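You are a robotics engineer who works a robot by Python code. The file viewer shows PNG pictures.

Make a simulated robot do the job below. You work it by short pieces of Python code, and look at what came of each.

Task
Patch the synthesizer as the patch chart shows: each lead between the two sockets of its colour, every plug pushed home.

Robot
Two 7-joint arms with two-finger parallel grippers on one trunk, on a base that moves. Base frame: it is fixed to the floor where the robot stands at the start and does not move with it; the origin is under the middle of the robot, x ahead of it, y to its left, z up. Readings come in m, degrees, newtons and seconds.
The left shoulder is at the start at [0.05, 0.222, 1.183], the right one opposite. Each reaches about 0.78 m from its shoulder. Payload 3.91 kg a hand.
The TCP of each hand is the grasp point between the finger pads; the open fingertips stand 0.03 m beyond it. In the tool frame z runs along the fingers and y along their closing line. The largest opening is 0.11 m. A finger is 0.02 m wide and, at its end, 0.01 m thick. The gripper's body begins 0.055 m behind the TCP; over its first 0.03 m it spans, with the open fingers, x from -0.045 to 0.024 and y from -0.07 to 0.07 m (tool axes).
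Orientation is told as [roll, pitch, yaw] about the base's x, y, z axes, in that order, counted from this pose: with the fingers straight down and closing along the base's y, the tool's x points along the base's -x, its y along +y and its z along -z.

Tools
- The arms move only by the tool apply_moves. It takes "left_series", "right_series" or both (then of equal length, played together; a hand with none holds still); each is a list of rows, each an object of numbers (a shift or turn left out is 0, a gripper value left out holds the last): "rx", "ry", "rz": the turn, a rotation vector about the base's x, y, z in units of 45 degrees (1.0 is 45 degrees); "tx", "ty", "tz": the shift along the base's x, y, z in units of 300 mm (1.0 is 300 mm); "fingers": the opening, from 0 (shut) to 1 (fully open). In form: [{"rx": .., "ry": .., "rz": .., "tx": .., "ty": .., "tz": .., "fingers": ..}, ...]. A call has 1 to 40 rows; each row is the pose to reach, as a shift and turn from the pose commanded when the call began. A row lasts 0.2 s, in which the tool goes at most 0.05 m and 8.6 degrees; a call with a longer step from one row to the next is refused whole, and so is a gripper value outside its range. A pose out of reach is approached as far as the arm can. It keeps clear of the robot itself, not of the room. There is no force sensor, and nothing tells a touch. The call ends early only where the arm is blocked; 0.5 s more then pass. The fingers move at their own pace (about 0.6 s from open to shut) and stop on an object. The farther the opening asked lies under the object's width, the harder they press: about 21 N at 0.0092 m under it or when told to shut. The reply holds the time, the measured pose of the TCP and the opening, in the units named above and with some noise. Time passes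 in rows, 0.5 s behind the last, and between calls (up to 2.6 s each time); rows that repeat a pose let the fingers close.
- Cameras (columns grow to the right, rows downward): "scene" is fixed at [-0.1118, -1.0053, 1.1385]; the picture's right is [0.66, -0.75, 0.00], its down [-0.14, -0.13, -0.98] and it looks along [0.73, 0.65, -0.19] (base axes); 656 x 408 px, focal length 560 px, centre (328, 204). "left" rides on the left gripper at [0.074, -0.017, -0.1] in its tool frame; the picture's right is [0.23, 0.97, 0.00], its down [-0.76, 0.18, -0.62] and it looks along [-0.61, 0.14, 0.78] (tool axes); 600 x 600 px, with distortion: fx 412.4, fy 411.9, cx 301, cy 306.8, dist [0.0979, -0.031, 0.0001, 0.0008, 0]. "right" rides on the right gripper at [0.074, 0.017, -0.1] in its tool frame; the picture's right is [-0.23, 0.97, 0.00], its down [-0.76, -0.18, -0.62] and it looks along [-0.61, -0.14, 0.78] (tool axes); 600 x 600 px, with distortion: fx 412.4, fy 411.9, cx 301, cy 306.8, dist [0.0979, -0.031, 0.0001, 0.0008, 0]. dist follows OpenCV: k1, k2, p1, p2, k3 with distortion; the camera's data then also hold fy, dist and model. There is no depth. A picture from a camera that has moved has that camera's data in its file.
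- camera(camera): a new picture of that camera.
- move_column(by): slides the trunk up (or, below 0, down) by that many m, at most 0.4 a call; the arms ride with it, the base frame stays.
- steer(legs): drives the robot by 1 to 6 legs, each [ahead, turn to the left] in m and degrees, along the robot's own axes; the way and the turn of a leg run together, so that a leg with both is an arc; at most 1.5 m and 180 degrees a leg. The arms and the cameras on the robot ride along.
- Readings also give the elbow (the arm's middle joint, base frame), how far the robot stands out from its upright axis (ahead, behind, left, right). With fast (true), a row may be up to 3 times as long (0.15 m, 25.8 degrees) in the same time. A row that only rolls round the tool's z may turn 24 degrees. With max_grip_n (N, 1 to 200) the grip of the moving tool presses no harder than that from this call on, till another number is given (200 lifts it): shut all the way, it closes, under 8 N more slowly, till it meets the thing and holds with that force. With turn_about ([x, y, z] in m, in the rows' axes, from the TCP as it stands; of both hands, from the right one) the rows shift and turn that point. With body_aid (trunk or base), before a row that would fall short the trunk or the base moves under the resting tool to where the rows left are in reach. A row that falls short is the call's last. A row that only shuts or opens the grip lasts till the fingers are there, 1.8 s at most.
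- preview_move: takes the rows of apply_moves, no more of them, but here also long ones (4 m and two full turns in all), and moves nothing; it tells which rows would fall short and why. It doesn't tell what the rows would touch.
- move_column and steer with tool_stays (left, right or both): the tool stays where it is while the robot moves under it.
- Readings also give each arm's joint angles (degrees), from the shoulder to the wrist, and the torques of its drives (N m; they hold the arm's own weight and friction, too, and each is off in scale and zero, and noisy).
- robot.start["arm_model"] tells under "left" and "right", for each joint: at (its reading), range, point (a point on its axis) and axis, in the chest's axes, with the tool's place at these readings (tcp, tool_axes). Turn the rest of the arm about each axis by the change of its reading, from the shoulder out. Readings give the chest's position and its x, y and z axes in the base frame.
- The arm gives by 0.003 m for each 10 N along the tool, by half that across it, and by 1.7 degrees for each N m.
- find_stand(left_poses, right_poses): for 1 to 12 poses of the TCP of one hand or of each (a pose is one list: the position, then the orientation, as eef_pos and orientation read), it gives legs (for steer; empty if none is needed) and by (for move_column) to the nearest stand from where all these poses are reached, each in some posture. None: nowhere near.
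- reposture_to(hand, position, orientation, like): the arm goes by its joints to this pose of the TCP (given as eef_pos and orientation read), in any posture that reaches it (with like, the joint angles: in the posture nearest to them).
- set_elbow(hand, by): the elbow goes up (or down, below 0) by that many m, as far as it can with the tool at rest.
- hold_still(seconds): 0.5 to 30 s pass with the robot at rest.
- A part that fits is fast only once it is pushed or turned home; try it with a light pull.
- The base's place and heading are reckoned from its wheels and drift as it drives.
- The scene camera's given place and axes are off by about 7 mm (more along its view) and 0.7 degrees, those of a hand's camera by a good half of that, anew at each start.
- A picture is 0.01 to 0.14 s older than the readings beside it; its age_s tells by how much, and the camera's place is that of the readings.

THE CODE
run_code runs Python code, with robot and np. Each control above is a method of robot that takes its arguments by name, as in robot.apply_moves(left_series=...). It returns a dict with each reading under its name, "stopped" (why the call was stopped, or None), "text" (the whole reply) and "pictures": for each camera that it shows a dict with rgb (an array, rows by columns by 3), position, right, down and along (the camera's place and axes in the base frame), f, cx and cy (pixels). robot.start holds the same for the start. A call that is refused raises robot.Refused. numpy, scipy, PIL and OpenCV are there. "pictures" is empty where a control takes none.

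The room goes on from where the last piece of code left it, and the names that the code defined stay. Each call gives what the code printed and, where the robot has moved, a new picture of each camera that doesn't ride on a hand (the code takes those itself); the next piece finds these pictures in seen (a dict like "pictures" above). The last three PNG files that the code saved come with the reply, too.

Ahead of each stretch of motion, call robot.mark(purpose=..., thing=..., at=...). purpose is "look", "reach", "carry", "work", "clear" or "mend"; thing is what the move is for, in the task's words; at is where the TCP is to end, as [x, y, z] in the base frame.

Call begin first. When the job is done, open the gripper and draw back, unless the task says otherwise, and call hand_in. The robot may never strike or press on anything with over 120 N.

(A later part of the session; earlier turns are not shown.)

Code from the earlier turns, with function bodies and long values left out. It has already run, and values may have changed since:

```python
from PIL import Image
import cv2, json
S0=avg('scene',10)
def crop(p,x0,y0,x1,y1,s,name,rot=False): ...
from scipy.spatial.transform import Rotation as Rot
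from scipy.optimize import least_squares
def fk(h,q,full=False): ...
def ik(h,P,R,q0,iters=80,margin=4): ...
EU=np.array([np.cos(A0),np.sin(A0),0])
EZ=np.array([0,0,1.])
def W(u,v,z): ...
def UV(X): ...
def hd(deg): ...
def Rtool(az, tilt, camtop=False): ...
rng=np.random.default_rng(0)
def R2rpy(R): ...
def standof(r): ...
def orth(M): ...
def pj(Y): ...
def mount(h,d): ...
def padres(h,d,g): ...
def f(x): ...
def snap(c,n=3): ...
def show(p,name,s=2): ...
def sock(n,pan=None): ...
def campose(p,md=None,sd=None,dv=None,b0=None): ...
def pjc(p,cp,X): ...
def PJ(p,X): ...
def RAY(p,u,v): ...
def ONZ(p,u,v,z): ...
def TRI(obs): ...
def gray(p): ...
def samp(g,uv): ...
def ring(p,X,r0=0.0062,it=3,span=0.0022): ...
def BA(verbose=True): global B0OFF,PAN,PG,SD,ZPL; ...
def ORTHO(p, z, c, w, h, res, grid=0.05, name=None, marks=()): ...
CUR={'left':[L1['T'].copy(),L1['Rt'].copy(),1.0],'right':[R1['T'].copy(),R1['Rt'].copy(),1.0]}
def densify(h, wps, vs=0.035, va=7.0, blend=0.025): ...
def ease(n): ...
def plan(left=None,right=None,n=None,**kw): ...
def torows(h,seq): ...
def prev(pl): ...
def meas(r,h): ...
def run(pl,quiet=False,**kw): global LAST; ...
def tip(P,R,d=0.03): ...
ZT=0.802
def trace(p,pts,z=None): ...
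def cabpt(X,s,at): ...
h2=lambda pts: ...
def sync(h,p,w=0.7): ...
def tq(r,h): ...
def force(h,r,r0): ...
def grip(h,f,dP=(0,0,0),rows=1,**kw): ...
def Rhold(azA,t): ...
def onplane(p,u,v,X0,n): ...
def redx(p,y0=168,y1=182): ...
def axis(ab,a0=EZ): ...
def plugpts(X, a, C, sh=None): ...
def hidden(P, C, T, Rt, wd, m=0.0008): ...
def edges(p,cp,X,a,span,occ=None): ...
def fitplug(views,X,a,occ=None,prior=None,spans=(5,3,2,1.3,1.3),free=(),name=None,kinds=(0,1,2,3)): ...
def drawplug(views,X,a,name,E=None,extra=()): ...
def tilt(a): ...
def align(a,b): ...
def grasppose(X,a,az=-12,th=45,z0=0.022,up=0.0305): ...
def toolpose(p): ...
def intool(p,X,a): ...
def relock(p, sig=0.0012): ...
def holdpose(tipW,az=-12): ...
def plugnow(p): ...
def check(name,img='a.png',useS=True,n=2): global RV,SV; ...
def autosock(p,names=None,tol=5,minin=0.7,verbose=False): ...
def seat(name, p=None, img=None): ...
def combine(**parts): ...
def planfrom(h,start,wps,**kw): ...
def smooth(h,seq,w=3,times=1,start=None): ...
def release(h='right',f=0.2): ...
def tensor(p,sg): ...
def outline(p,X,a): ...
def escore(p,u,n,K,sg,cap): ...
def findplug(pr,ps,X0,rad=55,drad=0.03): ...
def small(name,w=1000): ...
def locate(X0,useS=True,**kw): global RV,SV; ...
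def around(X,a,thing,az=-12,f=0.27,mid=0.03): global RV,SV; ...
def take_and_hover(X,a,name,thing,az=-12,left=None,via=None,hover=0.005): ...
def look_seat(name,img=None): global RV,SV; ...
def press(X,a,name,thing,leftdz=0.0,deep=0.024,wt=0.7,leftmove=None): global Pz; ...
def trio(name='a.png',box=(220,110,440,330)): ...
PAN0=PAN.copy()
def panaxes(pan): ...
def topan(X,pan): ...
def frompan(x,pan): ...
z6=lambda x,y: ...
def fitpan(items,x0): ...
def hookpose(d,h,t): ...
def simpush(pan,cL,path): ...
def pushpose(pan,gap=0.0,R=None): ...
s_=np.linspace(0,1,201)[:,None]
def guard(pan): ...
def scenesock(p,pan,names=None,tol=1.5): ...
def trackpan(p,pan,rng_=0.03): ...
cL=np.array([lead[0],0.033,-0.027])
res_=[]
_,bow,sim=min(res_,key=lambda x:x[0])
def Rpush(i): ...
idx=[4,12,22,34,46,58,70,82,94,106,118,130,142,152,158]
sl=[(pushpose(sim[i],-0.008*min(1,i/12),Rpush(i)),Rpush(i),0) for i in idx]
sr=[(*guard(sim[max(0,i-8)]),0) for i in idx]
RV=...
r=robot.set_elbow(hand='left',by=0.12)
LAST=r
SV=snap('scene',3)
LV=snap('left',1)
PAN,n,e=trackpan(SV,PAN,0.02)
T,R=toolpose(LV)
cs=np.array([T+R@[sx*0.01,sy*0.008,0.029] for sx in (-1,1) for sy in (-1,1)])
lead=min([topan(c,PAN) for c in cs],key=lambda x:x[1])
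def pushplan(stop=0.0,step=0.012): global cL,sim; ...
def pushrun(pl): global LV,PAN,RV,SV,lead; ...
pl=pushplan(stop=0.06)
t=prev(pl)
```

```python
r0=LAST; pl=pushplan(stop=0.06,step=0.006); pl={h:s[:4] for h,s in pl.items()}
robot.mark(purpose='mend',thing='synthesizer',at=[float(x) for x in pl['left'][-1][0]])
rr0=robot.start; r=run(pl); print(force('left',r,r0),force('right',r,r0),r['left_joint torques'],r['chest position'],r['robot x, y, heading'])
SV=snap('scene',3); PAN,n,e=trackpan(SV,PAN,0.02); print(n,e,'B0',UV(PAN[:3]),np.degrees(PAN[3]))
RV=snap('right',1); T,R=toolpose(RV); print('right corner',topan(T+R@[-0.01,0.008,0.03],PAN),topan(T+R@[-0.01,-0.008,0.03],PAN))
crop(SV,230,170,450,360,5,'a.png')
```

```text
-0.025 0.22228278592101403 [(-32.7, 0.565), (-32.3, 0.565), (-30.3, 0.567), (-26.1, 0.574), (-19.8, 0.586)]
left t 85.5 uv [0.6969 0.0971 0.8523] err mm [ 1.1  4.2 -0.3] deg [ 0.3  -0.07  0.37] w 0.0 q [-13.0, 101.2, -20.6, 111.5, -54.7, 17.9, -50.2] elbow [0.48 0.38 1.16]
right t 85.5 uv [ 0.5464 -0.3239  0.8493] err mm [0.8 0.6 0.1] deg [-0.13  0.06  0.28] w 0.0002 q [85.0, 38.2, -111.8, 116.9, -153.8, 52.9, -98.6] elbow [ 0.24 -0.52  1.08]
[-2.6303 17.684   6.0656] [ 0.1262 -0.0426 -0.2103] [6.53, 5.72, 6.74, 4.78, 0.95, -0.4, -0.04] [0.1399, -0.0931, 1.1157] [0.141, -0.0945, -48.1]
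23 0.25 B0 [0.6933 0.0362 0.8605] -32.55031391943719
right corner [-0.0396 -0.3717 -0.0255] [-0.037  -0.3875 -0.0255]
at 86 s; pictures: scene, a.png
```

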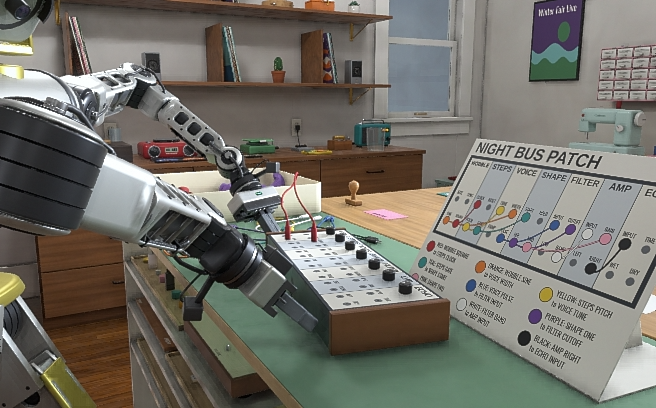

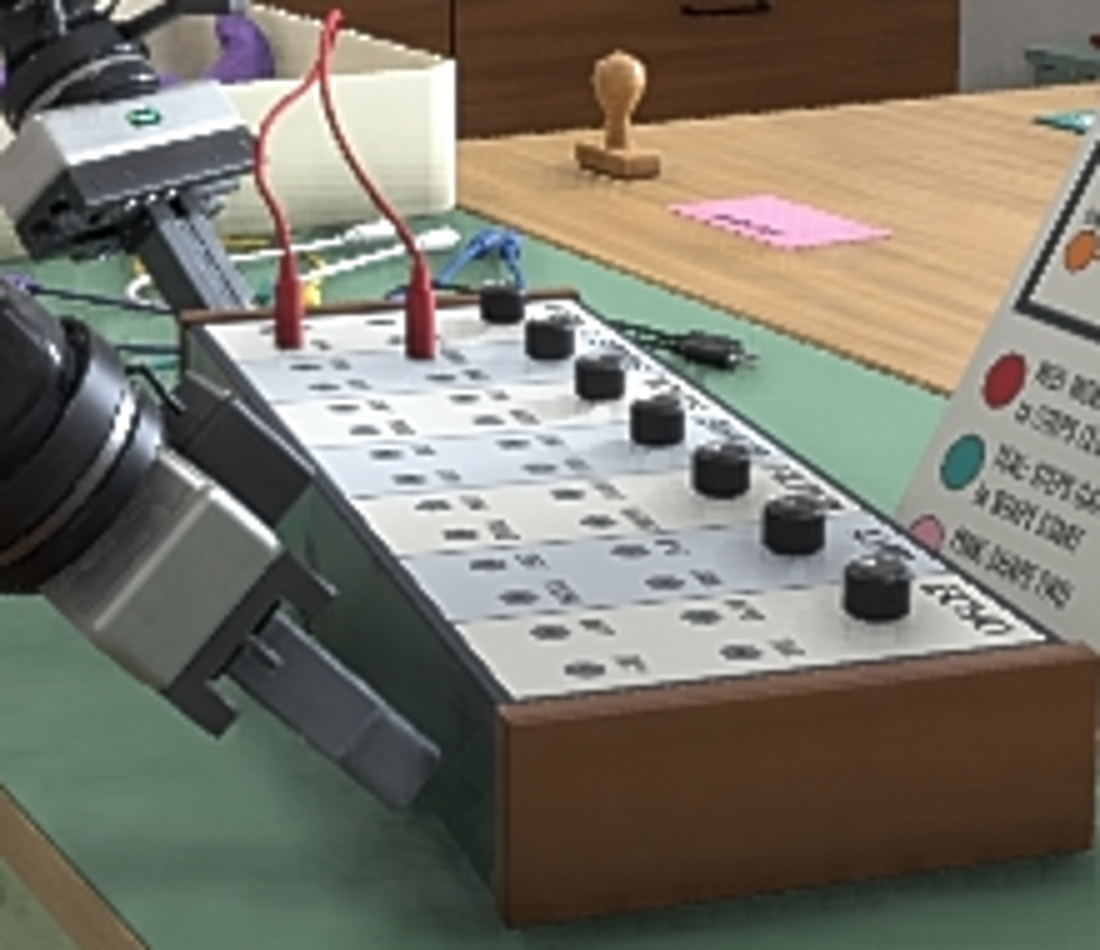

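```python
LV=snap('left',1); T,R=toolpose(LV); cs=np.array([T+R@[sx*0.01,sy*0.008,0.029] for sx in (-1,1) for sy in (-1,1)]); lead=min([topan(c,PAN) for c in cs],key=lambda x:x[1]); print(lead)
lead[1]=0.033
pl=pushplan(stop=0.012,step=0.0065)
P0=CUR['left'][0]; ev=panaxes(PAN)[1]
pl['left']=[(p+0.004*ev*min(1,(k+1)/3),R_,f) for k,(p,R_,f) in enumerate(pl['left'])]
t=prev(pl); print(len(pl['left']),t)
if t.startswith('every'): pushrun(pl)
```

```text
[-0.0005  0.0354 -0.0245]
-0.025 0.20357212568207092 [(-32.6, 0.566), (-32.1, 0.566), (-30.2, 0.568), (-26.0, 0.574), (-19.8, 0.586)]
31 every row is in reach
STOPPED stopped in row 4 (left hand): the arm was blocked; the commanded pose is now the measured one
left t 86.8 uv [0.6973 0.0958 0.8516] err mm [0. 0. 0.] deg [0. 0. 0.] w 0.0 q [-15.2, 101.8, -18.4, 111.6, -56.7, 17.8, -47.9] elbow [0.48 0.38 1.16]
right t 86.8 uv [ 0.546  -0.3268  0.8496] err mm [0. 0. 0.] deg [0. 0. 0.] w 0.0002 q [85.0, 38.5, -111.7, 116.7, -153.7, 52.5, -98.9] elbow [ 0.24 -0.53  1.09]
[5.94, 6.86, 6.73, 1.94, 0.48, -0.74, 0.07]
22 0.3 B0 [0.6929 0.0348 0.8605] -32.45363472441347 lead [ 0.0006  0.0362 -0.0247] off from start: left end [ 75. 186.   0.] right end [ -4. 195.   0.]
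at 87 s; pictures: scene, a.png
```

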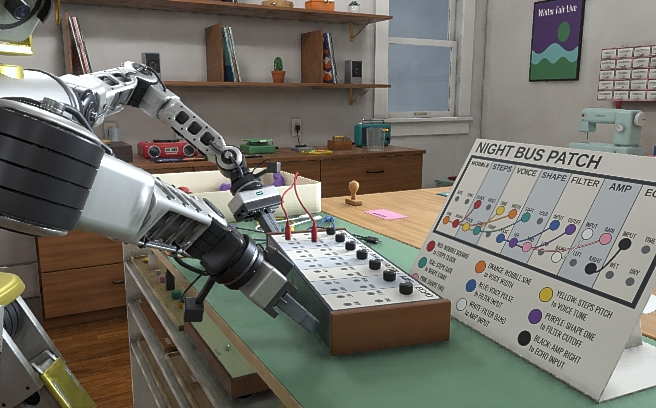

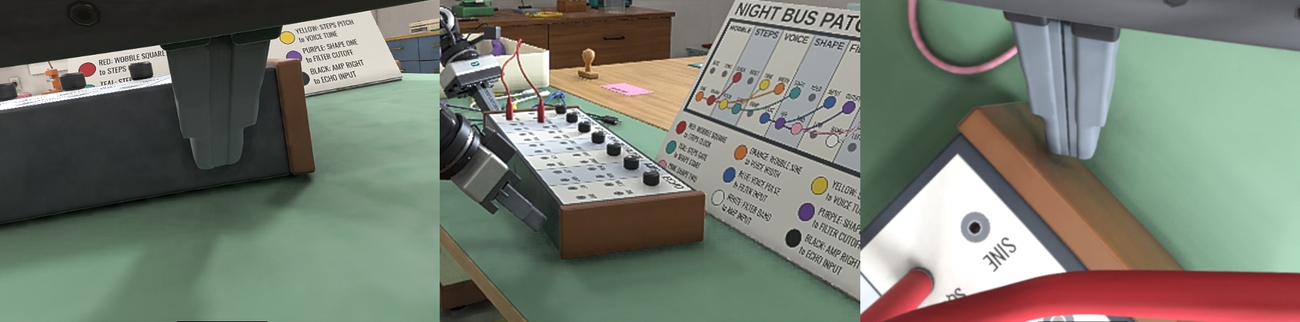

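```python
import io,contextlib
def stroke(L=0.027,stop=0.0):
    global PAN,lead,SV,LV
    with contextlib.redirect_stdout(io.StringIO()): pushplan()
    Ltot=np.linalg.norm(frompan(cL,PAN0)-frompan(cL,PAN)); L=min(L,Ltot-stop); R0_=CUR['left'][1]
    ds=np.array([0.2,0.5,0.8,1.0])*L; idx=[int(round(200*d/Ltot)) for d in ds]
    base=pushpose(sim[0],0,R0_); P0=CUR['left'][0]; extra=max(0,0.005-np.linalg.norm((LV['T']-P0)[:2]))*0.8
    sl=[(P0-base+pushpose(sim[i],-extra,R0_),R0_,0) for i in idx]
    off=CUR['right'][0]-guard(sim[0])[0]; sr=[(guard(sim[i])[0]+off*(1-0.1*(k+1)),guard(sim[i])[1],0) for k,i in enumerate(idx)]
    robot.mark(purpose='mend',thing='synthesizer',at=[float(x) for x in sl[-1][0]])
    r=run(dict(left=sl,right=sr),quiet=True); LV=snap('left',1); SV=snap('scene',1)
    T,R=toolpose(LV); cs=np.array([T+R@[sx*0.01,sy*0.008,0.029] for sx in (-1,1) for sy in (-1,1)])
    g=min(sim,key=lambda q:abs(min(topan(c,q)[1] for c in cs)-0.035)); PAN,n,e=trackpan(SV,g,0.012); lead=min([topan(c,PAN) for c in cs],key=lambda x:x[1])
    err=np.linalg.norm(LV['T']-CUR['left'][0])
    print(n,e,'yaw',round(np.degrees(PAN[3]),1),'lead',lead,'give',round(err*1000,1),'off',(UV(sock('B0')-sock('B0',PAN0))*1000).round()[:2],(UV(sock('B13')-sock('B13',PAN0))*1000).round()[:2],r['left_joint angles'])
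    return r['stopped'] is None and err<0.010 and e<1 and n>10
for k in range(4):
    if not stroke(): break
RV=snap('right',1); trio(box=(230,140,580,408)); small('a.png',1300)
```

```text
STOPPED stopped in row 4 (left hand): the arm was blocked; the commanded pose is now the measured one
21 0.28 yaw -32.5 lead [-0.      0.0395 -0.0266] give 1.1 off [ 76. 163.] [ -3. 172.] [-28.9, 105.7, -6.3, 112.5, -61.8, 14.1, -39.1]
at 88 s; pictures: scene, a.png
```

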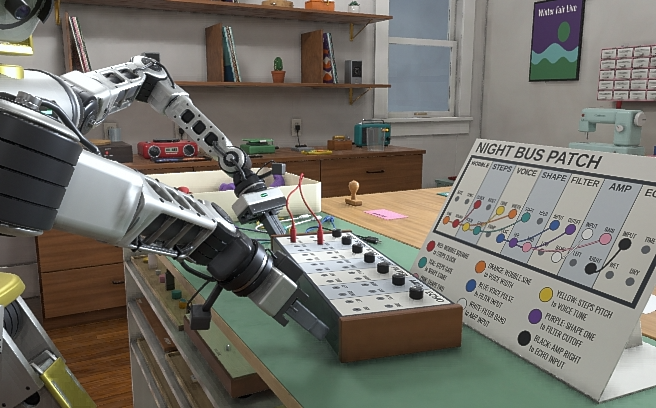

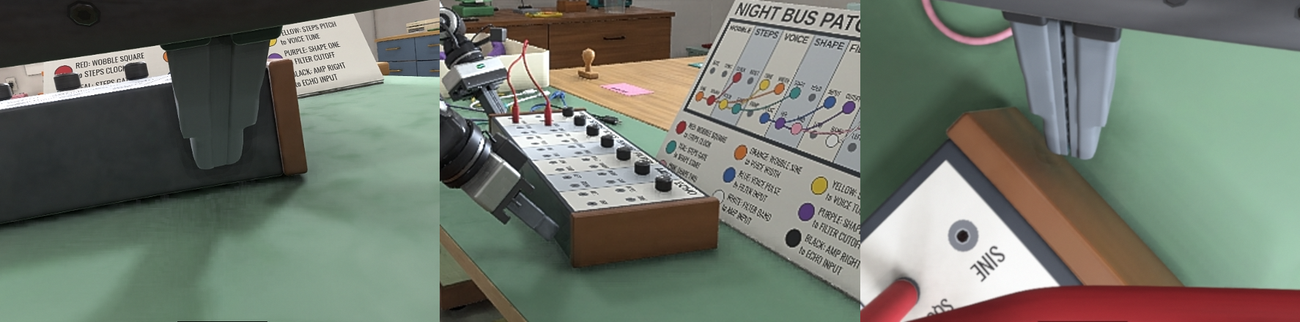

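```python
pl=pushplan(stop=0.003,step=0.011)
pl['left']=[(p+EZ*0.0035*np.clip((k-0.5)/2.5,0,1),R_,f) for k,(p,R_,f) in enumerate(pl['left'])]
pl['left']=[(CUR['left'][0]-panaxes(PAN)[1]*0.004,CUR['left'][1],0)]+[(p-panaxes(PAN)[1]*0.004*max(0,1-k/3),R_,f) for k,(p,R_,f) in enumerate(pl['left'])]; pl['right']=[tuple(CUR['right'])]+pl['right']
t=prev(pl); print(len(pl['left']),t)
if t.startswith('every'): pushrun(pl)
```

```text
-0.025 0.18182098769885321 [(-32.5, 0.567), (-32.1, 0.567), (-30.2, 0.569), (-26.0, 0.574), (-19.9, 0.585)]
20 every row is in reach
STOPPED stopped in row 7 (left hand): the arm was blocked; the commanded pose is now the measured one
left t 90.3 uv [0.6967 0.0546 0.8511] err mm [0. 0. 0.] deg [0. 0. 0.] w 0.0 q [-37.6, 115.9, -1.4, 114.0, -60.7, 7.4, -31.8] elbow [0.52 0.32 1.21]
right t 90.3 uv [ 0.5472 -0.3762  0.8495] err mm [0. 0. 0.] deg [0. 0. 0.] w 0.0002 q [86.7, 44.6, -113.1, 113.6, -150.7, 44.4, -105.1] elbow [ 0.21 -0.54  1.1 ]
[6.37, 5.83, 4.43, -0.18, -0.03, -0.32, 0.01]
23 0.37 B0 [ 0.6909 -0.0055  0.8605] -31.951889297546327 lead [ 0.0013  0.0355 -0.025 ] off from start: left end [ 73. 145.   0.] right end [ -2. 154.   0.]
at 90 s; pictures: scene, a.png
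```

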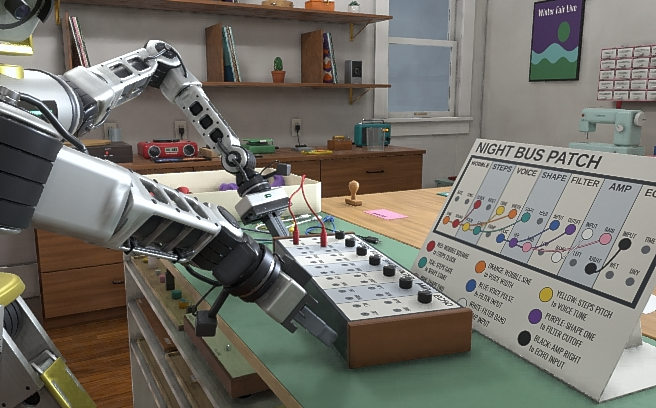

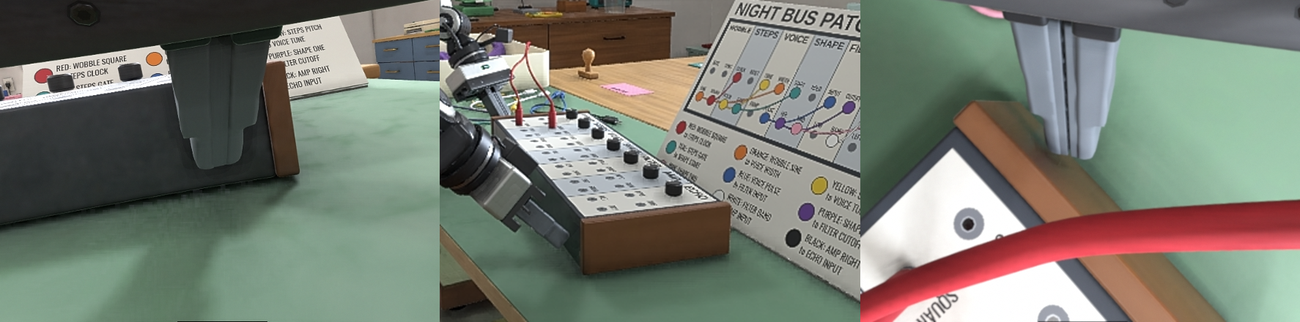

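```python
def stroke(L=0.05,stop=0.0):
    global PAN,lead,SV,LV
    with contextlib.redirect_stdout(io.StringIO()): pushplan()
    Ltot=np.linalg.norm(frompan(cL,PAN0)-frompan(cL,PAN)); L=min(L,Ltot-stop); R0_=CUR['left'][1]
    ds=np.array([0.25,0.65,1.0])*L; idx=[int(round(200*d/Ltot)) for d in ds]
    base=pushpose(sim[0],lead[1]-0.0355,R0_); P0=CUR['left'][0]; extra=max(0,0.005-np.linalg.norm((LV['T']-P0)[:2]))*0.8
    sl=[(P0-base+pushpose(sim[i],-extra,R0_),R0_,0) for i in idx]
    off=CUR['right'][0]-guard(sim[0])[0]; sr=[(guard(sim[i])[0]+off*(1-0.1*(k+1)),guard(sim[i])[1],0) for k,i in enumerate(idx)]
    robot.mark(purpose='mend',thing='synthesizer',at=[float(x) for x in sl[-1][0]])
    r=run(dict(left=sl,right=sr),quiet=True); LV=snap('left',1); SV=snap('scene',1)
    T,R=toolpose(LV); cs=np.array([T+R@[sx*0.01,sy*0.008,0.029] for sx in (-1,1) for sy in (-1,1)])
    g=min(sim,key=lambda q:abs(min(topan(c,q)[1] for c in cs)-0.035)); PAN,n,e=trackpan(SV,g,0.014); lead=min([topan(c,PAN) for c in cs],key=lambda x:x[1])
    err=np.linalg.norm(LV['T']-CUR['left'][0])
    print(n,e,'yaw',round(np.degrees(PAN[3]),1),'lead',lead,'give',round(err*1000,1),'off',(UV(sock('B0')-sock('B0',PAN0))*1000).round()[:2],(UV(sock('B13')-sock('B13',PAN0))*1000).round()[:2],r['left_joint angles'],r['left_joint torques'])
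    return r['stopped'] is None and err<0.010 and e<1 and n>10
for k in range(2):
    if not stroke(): break
RV=snap('right',1); trio(box=(230,140,580,408)); small('a.png',1300)
```

```text
STOPPED stopped in row 3 (left hand): the arm was blocked; the commanded pose is now the measured one
25 0.3 yaw -31.7 lead [ 0.0013  0.0353 -0.0265] give 1.2 off [ 72. 144.] [ -2. 152.] [-39.1, 120.0, -1.7, 114.5, -59.8, 4.7, -29.5] [8.18, 5.16, 5.6, 0.47, 0.04, -0.79, -0.01]
at 92 s; pictures: scene, a.png
```

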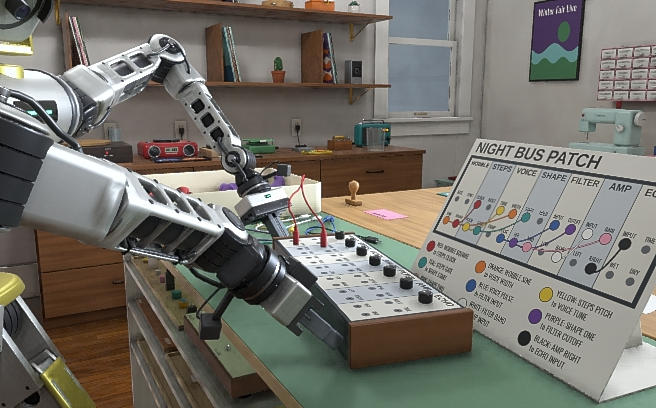

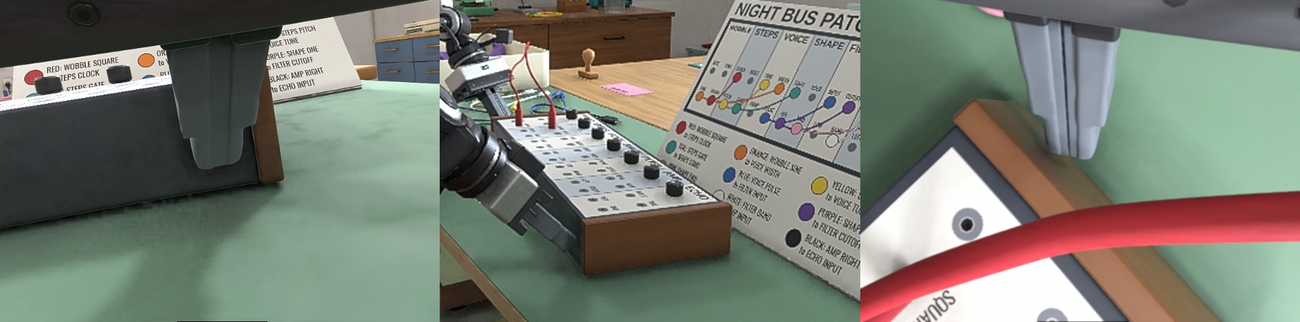

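```python
BASE=np.array(LAST['chest position']); HEAD=-48.35; RB=Rot.from_euler('z',HEAD,degrees=True).as_matrix()
def ikw(h,P,R,q0): return ik(h,RB.T@(P-BASE),RB.T@R,q0)
def fkw(h,q): p,R,pts,ax=fk(h,q,True); return BASE+RB@p,RB@R,BASE+pts@RB.T
qn=np.array([105,55,-105,118,-100,50,30.])
for azA in (91,110,130):
    R=Rhold(azA,45)
    for pan in (PAN,PAN0):
        q,e=ikw('left',pushpose(pan,0,R),R,qn); print(azA,q.round(),round(e,4),UV(fkw('left',q)[2][3]).round(2))
qc=np.array(LAST['left_joint angles'])
Rn=Rhold(110,45)
for tp in [(0.66,0.12,0.97),(0.64,0.15,1.0)]:
    P=tip(W(*tp),Rn); qa,e=ikw('left',P,Rn,qc); qb,e2=ikw('left',P,Rn,qn); print(tp,qa.round(),qb.round(),e,e2)
    print([UV(fkw('left',qa+(qb-qa)*t)[0]).round(2).tolist() for t in np.linspace(0,1,7)])
print(robot.preview_move(left_series=torows('left',[(P,Rn,0)]))['text'])
```

```text
91 [  91.   88. -118.  112.  -74.   24.  -35.] 0.0001 [0.48 0.38 1.11]
91 [  84.   67. -113.  125. -141.   30.   45.] 0.0 [0.56 0.3  1.09]
110 [  91.   89. -119.  123. -133.   25.   35.] 0.0 [0.47 0.38 1.11]
110 [  78.   61. -109.  132. -160.   53.   76.] 0.0002 [0.57 0.28 1.08]
130 [  86.   84. -117.  130. -160.   46.   78.] 0.0002 [0.5  0.37 1.1 ]
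130 [  95.   43. -128.  133. -160.   73.  112.] 0.0002 [0.6  0.19 1.12]
(0.66, 0.12, 0.97) [ 33. 128. -53. 133. -50.  17. -30.] [ 112.  117. -103.  133.  -88.   57.   -6.] 0.00010954520266470255 2.1701490024628714e-05
[[0.65, 0.14, 0.99], [0.64, 0.15, 0.99], [0.64, 0.15, 0.99], [0.63, 0.15, 0.99], [0.63, 0.15, 0.99], [0.64, 0.14, 0.99], [0.65, 0.14, 0.99]]
(0.64, 0.15, 1.0) [ 47. 134. -60. 133. -42.  28. -39.] [116. 123. -96. 133. -81.  67. -11.] 7.749661611404295e-05 9.577006671298132e-07
[[0.63, 0.17, 1.02], [0.62, 0.17, 1.02], [0.61, 0.17, 1.02], [0.61, 0.17, 1.02], [0.61, 0.17, 1.02], [0.62, 0.17, 1.02], [0.63, 0.17, 1.02]]
every row is in reach
at 92 s; pictures: scene
```

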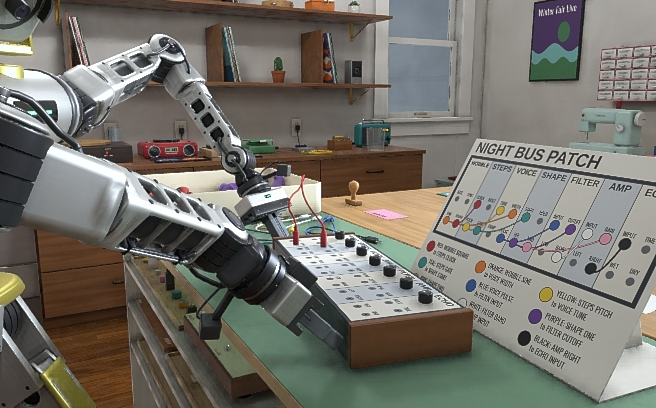

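```python
def family(h,P,R,n=40):
    out={}
    for k in range(n):
        q0=np.array([rng.uniform(50,160),rng.uniform(20,90),rng.uniform(-140,-60),110,rng.uniform(-160,-60),60,rng.uniform(-150,150)])
        q,e=ikw(h,P,R,q0)
        if e<5e-4 and q[5]>0 and q[2]<0: out[int(q[0]//15)]=q
    return [out[k] for k in sorted(out)]
for nm,R in (('h130,35',Rhold(130,35)),('h140,30',Rhold(140,30))):
    for pan in (PAN,PAN0):
        print(nm,[ (q.round().astype(int).tolist()) for q in family('left',pushpose(pan,0,R),R,25)])
```

```text
h130,35 [[39, 81, -59, 127, -137, 56, 56], [59, 82, -81, 127, -137, 54, 59], [70, 82, -93, 128, -137, 53, 61], [78, 82, -101, 127, -138, 52, 62], [99, 80, -124, 128, -138, 50, 65], [116, 77, -143, 128, -139, 47, 70]]
h130,35 [[40, 45, -60, 130, -154, 90, 66], [57, 50, -79, 130, -149, 84, 77], [65, 50, -87, 130, -147, 81, 82], [87, 48, -111, 130, -144, 73, 94], [95, 45, -120, 130, -143, 69, 99], [109, 37, -136, 130, -142, 61, 111]]
h140,30 [[27, 71, -41, 127, -136, 74, 59], [55, 77, -73, 127, -134, 67, 66], [64, 77, -83, 127, -133, 66, 68], [84, 77, -105, 127, -133, 62, 71], [103, 74, -126, 127, -132, 58, 76], [115, 71, -139, 127, -132, 55, 79]]
h140,30 [[64, 45, -83, 127, -141, 91, 88], [84, 44, -104, 127, -135, 81, 99], [95, 41, -116, 127, -132, 75, 105], [110, 33, -134, 127, -129, 63, 116]]
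at 92 s; pictures: none, as the robot has not moved
```

```python
Rn=Rhold(128,42); Pn=tip(W(0.645,0.085,0.90),Rn)
pl=plan(left=[(CUR['left'][0]+W(-0.015,0.02,0.012),None,0,0.015),(Pn,Rn,0,0.025)]); t=prev(pl); print(t)
robot.mark(purpose='mend',thing='synthesizer',at=[float(x) for x in Pn])
r=run(pl)
fam=family('left',Pn,Rn,25); ql=min(fam,key=lambda q:abs(q[0]-100)); qa=np.array(r['left_joint angles']); print(ql.round(),[UV(fkw('left',qa+(ql-qa)*t)[0]).round(2).tolist() for t in np.linspace(0,1,7)])
LV=snap('left',1); SV=snap('scene',1); RV=snap('right',1); trio(box=(200,130,450,330)); small('a.png',1300)
```

```text
every row is in reach
left t 94.4 uv [0.631  0.0956 0.9203] err mm [ 3.  -0.1 -2. ] deg [-0.08 -0.06 -0.9 ] w 0.0 q [-17.8, 142.0, -28.7, 143.7, -21.7, -29.5, -30.5] elbow [0.48 0.26 1.33]
Traceback (most recent call last):
  File "code65", line 6, in <module>
    fam=family('left',Pn,Rn,25); ql=min(fam,key=lambda q:abs(q[0]-100)); qa=np.array(r['left_joint angles']); print(ql.round(),[UV(fkw('left',qa+(ql-qa)*t)[0]).round(2).tolist() for t in np.linspace(0,1,7)])
                                    ~~~^^^^^^^^^^^^^^^^^^^^^^^^^^^^^^^^
ValueError: min() iterable argument is empty
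at 94 s; pictures: scene
```

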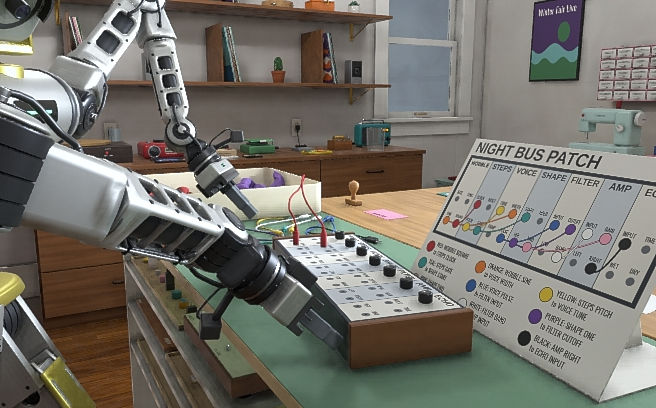

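```python
qa=np.array(LAST['left_joint angles']); Rn=Rhold(122,38); Pn=tip(W(0.66,0.09,0.90),Rn)
for ql in family('left',Pn,Rn,25):
    print(ql.round(),[UV(fkw('left',qa+(ql-qa)*t)[0]+0.03*fkw('left',qa+(ql-qa)*t)[1][:,2]).round(2).tolist() for t in np.linspace(0,1,7)])
```

```text
[  56.  105.  -71.  138. -119.   41.   39.] [[0.65, 0.08, 0.9], [0.63, 0.07, 0.91], [0.62, 0.07, 0.92], [0.61, 0.07, 0.92], [0.61, 0.07, 0.91], [0.62, 0.08, 0.9], [0.66, 0.09, 0.9]]
[  71.  104.  -84.  138. -118.   45.   36.] [[0.65, 0.08, 0.9], [0.64, 0.08, 0.92], [0.62, 0.08, 0.93], [0.61, 0.08, 0.92], [0.61, 0.08, 0.91], [0.62, 0.09, 0.9], [0.66, 0.09, 0.9]]
[  89.  104. -100.  138. -118.   49.   33.] [[0.65, 0.08, 0.9], [0.64, 0.09, 0.92], [0.63, 0.09, 0.93], [0.61, 0.09, 0.92], [0.61, 0.09, 0.91], [0.62, 0.09, 0.9], [0.66, 0.09, 0.9]]
[  97.  105. -107.  138. -118.   51.   32.] [[0.65, 0.08, 0.9], [0.64, 0.09, 0.93], [0.63, 0.1, 0.93], [0.61, 0.09, 0.93], [0.61, 0.09, 0.91], [0.62, 0.09, 0.9], [0.66, 0.09, 0.9]]
[ 116.  107. -123.  138. -118.   56.   28.] [[0.65, 0.08, 0.9], [0.64, 0.1, 0.93], [0.63, 0.11, 0.94], [0.61, 0.11, 0.93], [0.61, 0.1, 0.91], [0.62, 0.09, 0.89], [0.66, 0.09, 0.9]]
[ 123.  109. -128.  138. -118.   58.   27.] [[0.65, 0.08, 0.9], [0.65, 0.1, 0.93], [0.63, 0.12, 0.94], [0.61, 0.11, 0.93], [0.61, 0.1, 0.91], [0.62, 0.09, 0.89], [0.66, 0.09, 0.9]]
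[ 145.  118. -143.  138. -119.   69.   20.] [[0.65, 0.08, 0.9], [0.65, 0.12, 0.94], [0.63, 0.14, 0.95], [0.61, 0.14, 0.93], [0.6, 0.12, 0.91], [0.62, 0.1, 0.89], [0.66, 0.09, 0.9]]
at 94 s; pictures: none, as the robot has not moved
```

```python
robot.mark(purpose='mend',thing='synthesizer',at=[float(x) for x in Pn])
r=robot.reposture_to(hand='left',position=[float(x) for x in Pn],orientation=[float(x) for x in R2rpy(Rn)],like=[92,104,-103,138,-118,50,33]); LAST=r
print(r['stopped'],r['left_joint angles'],UV(r['left_eef_pos']),UV(r['left_elbow'])); CUR['left'][:2]=[Pn,Rn]
cL=np.array([0.008,0.033,-0.027]); Rp=Rhold(130,38)
pl=plan(left=[(pushpose(PAN,0.03,Rp)+W(-0.012,0,0.02),Rp,0,0.02),(pushpose(PAN,0.007,Rp),Rp,0,0.012)]); t=prev(pl); print(t)
if t.startswith('every') and not r['stopped']:
    robot.mark(purpose='mend',thing='synthesizer',at=[float(x) for x in pl['left'][-1][0]]); r=run(pl)
LV=snap('left',1); SV=snap('scene',1); RV=snap('right',1); trio(box=(200,130,450,330)); small('a.png',1300)
T,R=toolpose(LV); cs=np.array([T+R@[sx*0.01,sy*0.008,0.029] for sx in (-1,1) for sy in (-1,1)]); lead=min([topan(c,PAN) for c in cs],key=lambda x:x[1]); print(lead)
```

```text
None [91.4, 104.2, -101.8, 138.0, -117.8, 49.7, 32.7] [0.6446 0.1016 0.9243] [0.4029 0.4161 1.1081]
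every row is in reach
left t 100.6 uv [0.6867 0.0497 0.8535] err mm [-0.7 -0.9 -0.7] deg [ 0.03  0.12 -0.16] w 0.0 q [84.3, 82.6, -109.2, 127.1, -142.1, 48.1, 64.2] elbow [0.5  0.37 1.1 ]
[ 0.0071  0.0401 -0.0241]
at 101 s; pictures: scene, a.png
```

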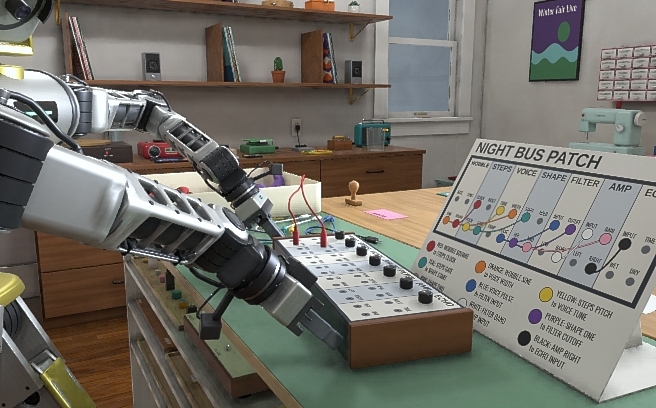

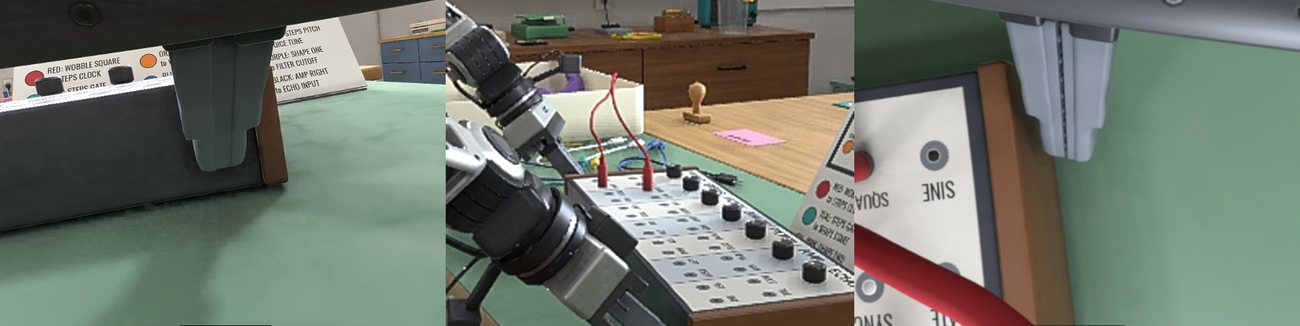

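```python
pl=pushplan(stop=0.002,step=0.008); ev=panaxes(PAN)[1]; g=lead[1]-0.0355
pl={'left':[(CUR['left'][0]-ev*g*0.5,CUR['left'][1],0),(CUR['left'][0]-ev*g,CUR['left'][1],0)]+[(p+ev*0.0025,R_,f) for p,R_,f in pl['left']]}
t=prev(pl); print(len(pl['left']),t)
if t.startswith('every'): pushrun(pl)
```

```text
-0.025 0.16196767522742445 [(-31.7, 0.568), (-31.6, 0.568), (-29.9, 0.568), (-26.1, 0.572), (-20.4, 0.581)]
24 every row is in reach
left t 105.9 uv [ 0.6125 -0.0879  0.852 ] err mm [ 2.5 10.6 -2.2] deg [ 1.35 -0.51  1.58] w 0.0 q [81.9, 49.5, -107.5, 129.9, -148.3, 75.8, 92.9] elbow [0.59 0.23 1.08]
[11.26, -8.47, 9.31, 4.47, -2.22, -4.12, -0.09]
24 0.32 B0 [ 0.621  -0.143   0.8605] -18.423171198563228 lead [ 0.0095  0.0349 -0.0255] off from start: left end [3. 8. 0.] right end [21.  8.  0.]
at 106 s; pictures: scene, a.png
```

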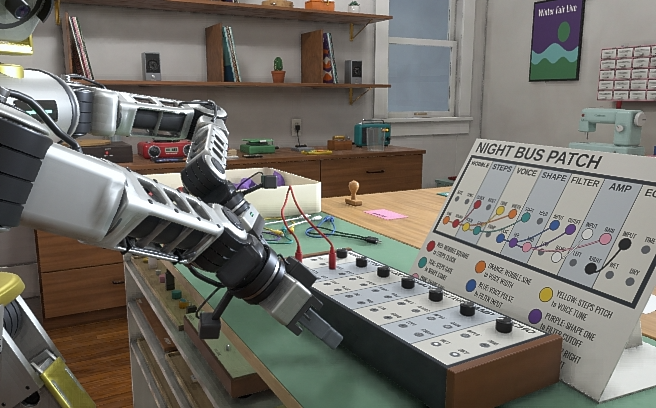

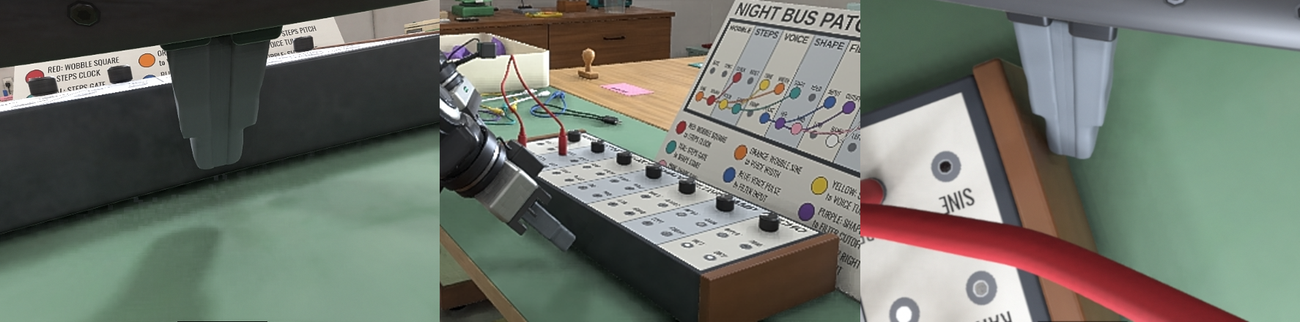

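```python
Rr=Rtool(-10,45); Ra=Rhold(132,32); Rb=Rhold(150,12)
pl=plan(left=[(CUR['left'][0]+W(0.0,0.035,0.004),None,0,0.02),(tip(W(0.64,0.04,0.865),Ra),Ra,0,0.03),(tip(W(0.665,0.15,0.93),Rb),Rb,0.15)],
        right=[(CUR['right'][0]+W(-0.015,0,0.03),None,0.1,0.02),(tip(W(0.555,-0.33,0.96),Rr),Rr,0.36)])
t=prev(pl); print(len(pl['left']),t)
if t.startswith('every'):
    robot.mark(purpose='clear',thing='synthesizer',at=[float(x) for x in pl['left'][-1][0]]); r=run(pl); print(r['left_joint torques'])
    LV=snap('left',1); SV=snap('scene',4); RV=snap('right',2); trio(box=(180,130,430,330)); ORTHO(SV,ZT+0.003,(0.76,0.18),0.7,0.55,0.0006,name='b.png')
    print('chart diff',np.abs(SV['rgb'][150:260,480:650].astype(float)-S0['rgb'][150:260,480:650]).mean())
```

```text
12 every row is in reach
left t 109.1 uv [0.6601 0.1515 0.9593] err mm [ 1.2  0.4 -0. ] deg [-0.13 -0.04  0.28] w 0.0166 q [99.5, 93.1, -93.3, 124.1, -96.0, 87.6, 49.1] elbow [0.46 0.4  1.12]
right t 109.1 uv [ 0.5321 -0.3326  0.9809] err mm [-2.   1.1 -0.3] deg [-0.21  0.04 -0.11] w 0.0396 q [108.1, 47.6, -111.0, 123.3, -119.4, 43.9, -126.7] elbow [ 0.18 -0.54  1.18]
[4.41, -2.92, 5.31, 0.27, -0.22, -0.12, 0.09]
chart diff 1.4519429590017825
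at 109 s; pictures: scene, a.png, b.png
```

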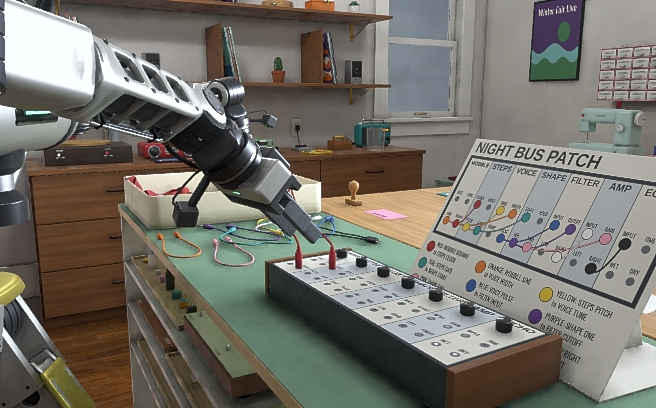

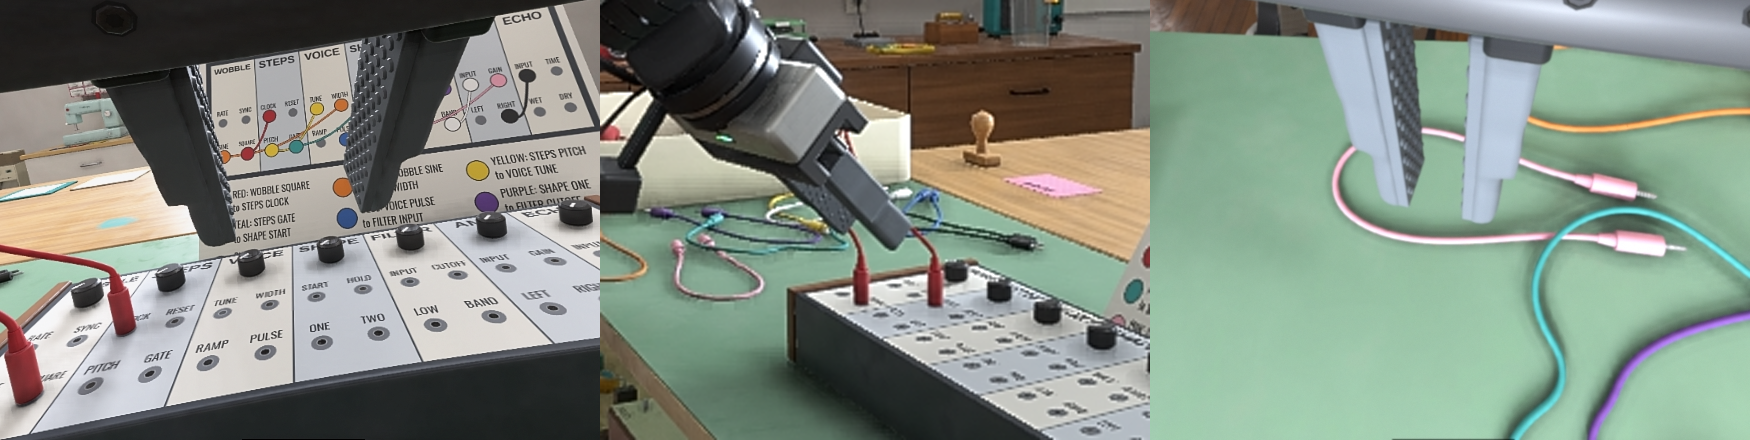

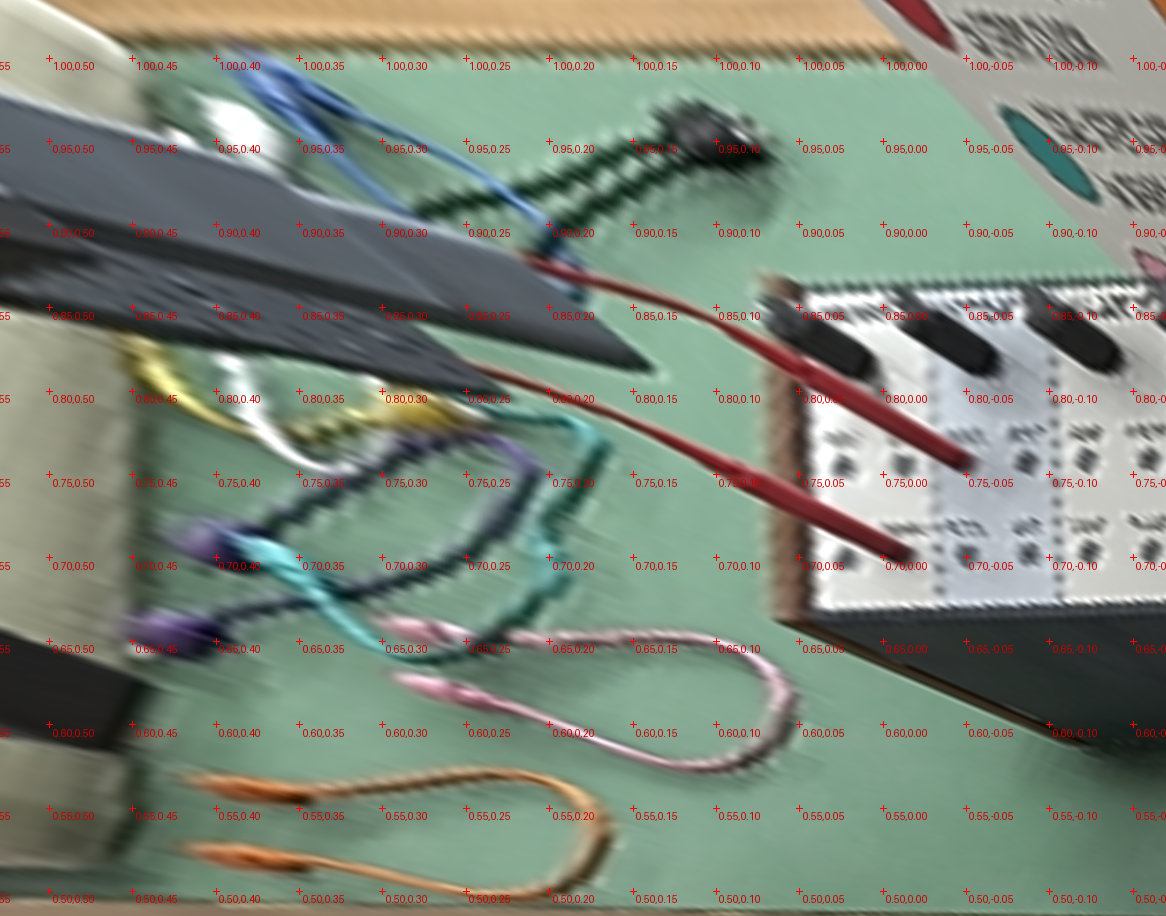

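```python
def refit(verbose=True):
    global PAN
    autosock(RV); os_=scenesock(SV,PAN); os_={k:v for k,v in os_.items()}
    def f(x):
        pan=PAN.copy(); pan[[0,1,3]]=x[:3]; dv=x[3:]
        a=(pjc(RV,campose(RV,dv=dv),np.array([sock(k,pan) for k in RV['obs']]))-np.array(list(RV['obs'].values())))/0.12
        b=(PJ(SV,np.array([sock(k,pan) for k in os_]))-np.array(list(os_.values())))/0.13
        return np.r_[a.ravel(),b.ravel(),dv/np.r_[[0.0008]*3,[0.001]*3]]
    s=least_squares(f,np.r_[PAN[[0,1,3]],np.zeros(6)],x_scale=1e-3,loss='soft_l1',f_scale=1.5); old=PAN.copy(); PAN=PAN.copy(); PAN[[0,1,3]]=s.x[:3]; RV['dv']=s.x[3:]
    if verbose: print('panel',UV(PAN[:3]),round(np.degrees(PAN[3]),2),'shift mm',(UV(PAN[:3]-old[:3])*1000).round(2),len(RV['obs']),len(os_),'dv',(s.x[3:]*1000).round(1),'rms',np.sqrt((s.fun**2).mean()).round(2))
refit(); print('seats',seat('T2'),seat('B1'))
Rm=Rhold(200,5); Ry=Rtool(250,0)
pl=plan(left=[(tip(W(0.745,0.26,0.93),Rm),Rm,0.25),(tip(W(0.81,0.355,0.885),Ry),Ry,0.3)])
t=prev(pl); print(len(pl['left']),t)
if t.startswith('every'):
    robot.mark(purpose='reach',thing='yellow lead',at=[float(x) for x in pl['left'][-1][0]])
    r=run(pl); LV=snap('left',2); Image.fromarray(LV['rgb'][:450][::-1,::-1]).resize((900,675),Image.BICUBIC).save('a.png'); ORTHO(LV,ZT+0.002,(0.83,0.29),0.32,0.26,0.0004,name='b.png')
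```

```text
panel [ 0.621  -0.143   0.8605] -18.42 shift mm [-0.    0.04  0.  ] 19 25 dv [ 0.3  0.2  0.9  0.1 -0.5  0.1] rms 0.75
seats (np.float64(0.0), 13, 0.17) (np.float64(-0.12), 13, 0.07)
16 every row is in reach
left t 112.9 uv [0.8093 0.354  0.9151] err mm [-0.7 -1.   0.1] deg [-0.01 -0.32  0.2 ] w 0.0329 q [96.1, 77.8, -101.5, 52.5, -85.6, 86.2, 92.6] elbow [0.52 0.35 1.12]
at 113 s; pictures: scene, a.png, b.png
```

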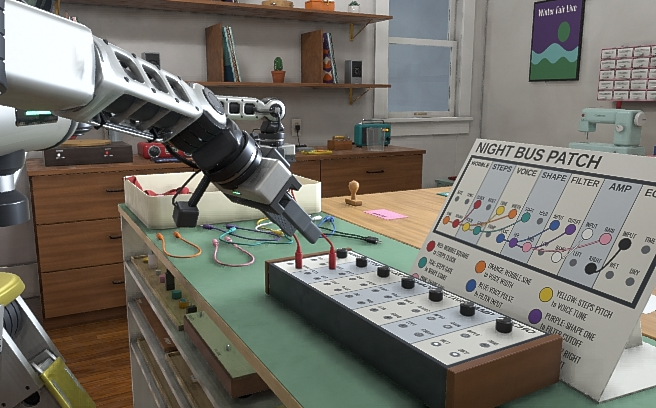

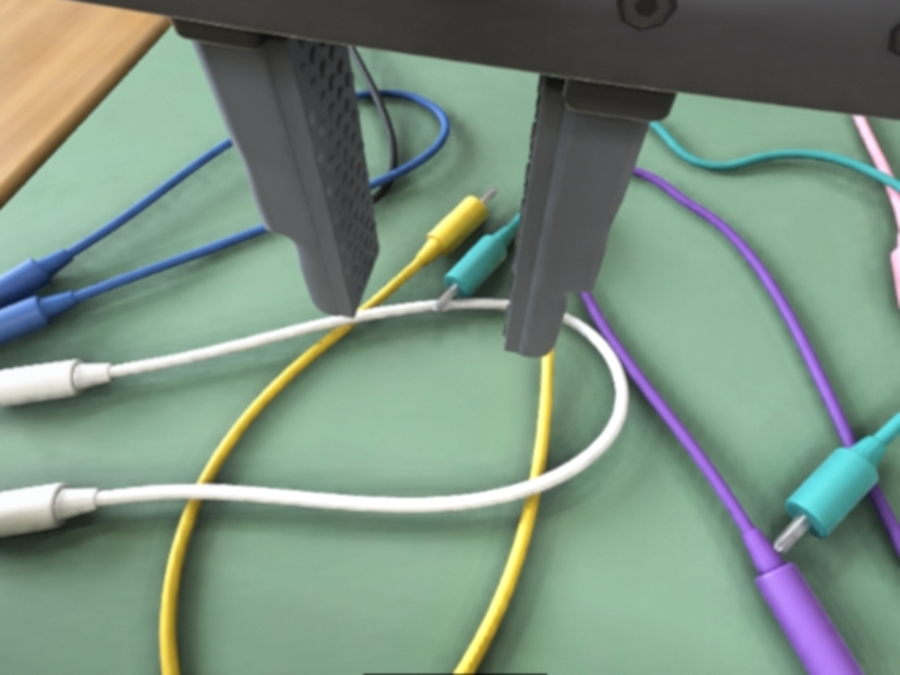

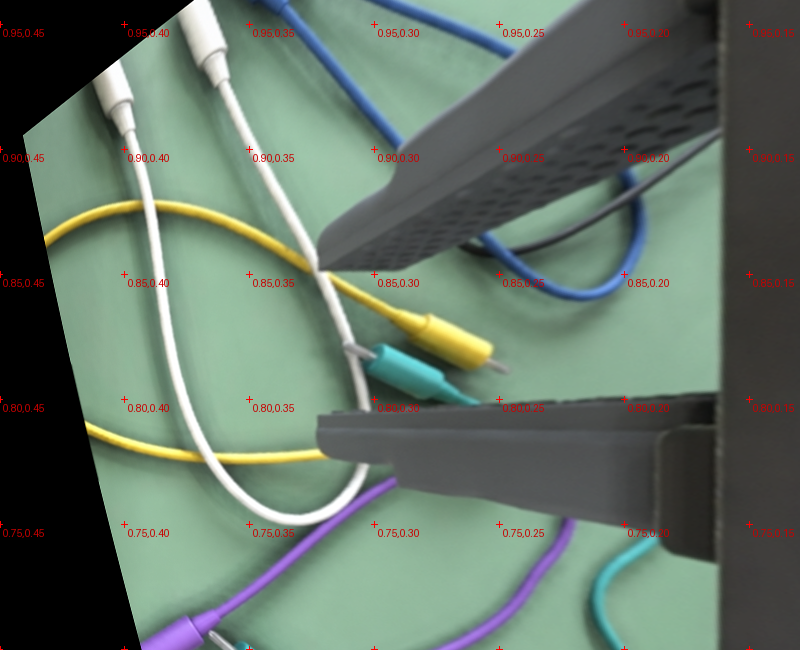

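```python
print('tray rim z',onplane(S0,150,196.7,ONZ(S0,152,228,ZT),hd(70))[2])
ZG=0.8296
def pick(G,az,thing,t=0,f=0.16):
    global LV
    sync('left',LV,1.0); LV['dv']=np.zeros(6); R=Rtool(az,t); g=np.array([G[0],G[1],ZG-0.03+0.01*abs(np.sin(np.radians(t)))*0.9])
    pl=plan(left=[(tip(g+[0,0,0.022],R),R,f),(tip(g,R),R,f,0.011)]); tt=prev(pl)
    if not tt.startswith('every'): print(tt); return
    r0=LAST; robot.mark(purpose='reach',thing=thing,at=[float(x) for x in pl['left'][-1][0]]); r=run(pl); print('force',force('left',r,r0).round(1))
    LV=snap('left',1); a_=LV['rgb'][110:370,180:440][::-1,::-1]
    r=grip('left',0.0,rows=2,quiet=True); print('width',r['left_width']); L_=snap('left',1)
    Image.fromarray(np.hstack([a_,L_['rgb'][110:370,180:440][::-1,::-1]])).resize((900,450),Image.BICUBIC).save('a.png'); return r['left_width']
w=pick(W(0.7815,0.397,0),239,'yellow lead')
```

```text
tray rim z 0.8845772998870436
left t 114.6 uv [0.7818 0.3972 0.8307] err mm [0.3 0.2 1.1] deg [0.19 0.12 0.1 ] w 0.017 q [82.3, 80.3, -104.4, 50.1, -76.6, 72.6, 74.9] elbow [0.51 0.36 1.1 ]
force [ 2.9 -3.7  0.3]
width 0.0031
at 115 s; pictures: scene, a.png
```

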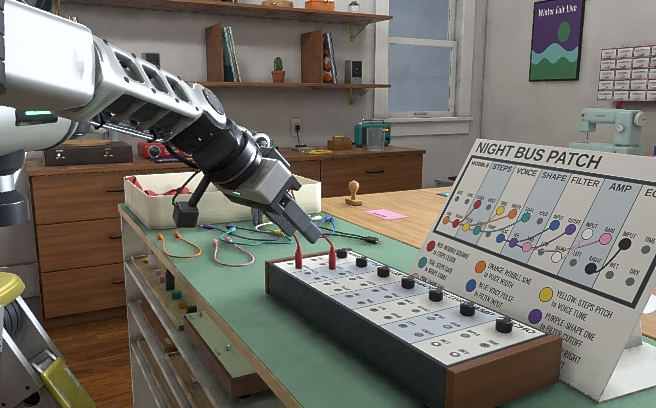

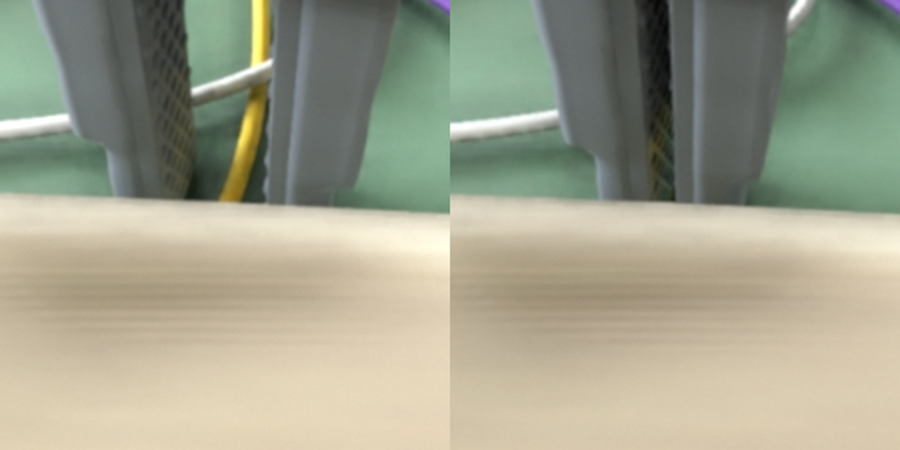

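```python
R0_=CUR['left'][1]; Ra=Rhold(232,8);Rb=Rhold(215,28);Rc_=Rhold(200,40)
pl=plan(left=[(tip(W(0.781,0.392,0.86),R0_),R0_,0,0.02),(tip(W(0.785,0.38,0.93),Ra),Ra,0,0.025),(tip(W(0.785,0.365,1.0),Rb),Rb,0,0.022),(tip(W(0.78,0.35,1.055),Rc_),Rc_,0,0.016),(tip(W(0.78,0.35,1.10),Rc_),Rc_,0,0.006)])
t=prev(pl); print(len(pl['left']),t)
def strip(box,n=5,name='b.png',s=2.0):
    ims=[cv2.resize(snap('scene',1)['rgb'][box[1]:box[3],box[0]:box[2]],None,fx=s,fy=s,interpolation=cv2.INTER_CUBIC) for i in range(n)]; Image.fromarray(np.hstack(ims)).save(name)
if t.startswith('every'):
    robot.mark(purpose='carry',thing='yellow lead',at=[float(x) for x in pl['left'][-1][0]]); r=run(pl)
    LV=snap('left',1); Image.fromarray(LV['rgb'][:450][::-1,::-1]).resize((800,600),Image.BICUBIC).save('a.png')
```

```text
23 every row is in reach
left t 120.3 uv [0.7659 0.338  1.121 ] err mm [ 0.6  0.4 -2. ] deg [ 0.11 -0.07  0.46] w 0.0031 q [106.8, 91.5, -76.9, 99.1, -125.8, 104.9, 61.3] elbow [0.46 0.39 1.12]
at 121 s; pictures: scene, a.png
```

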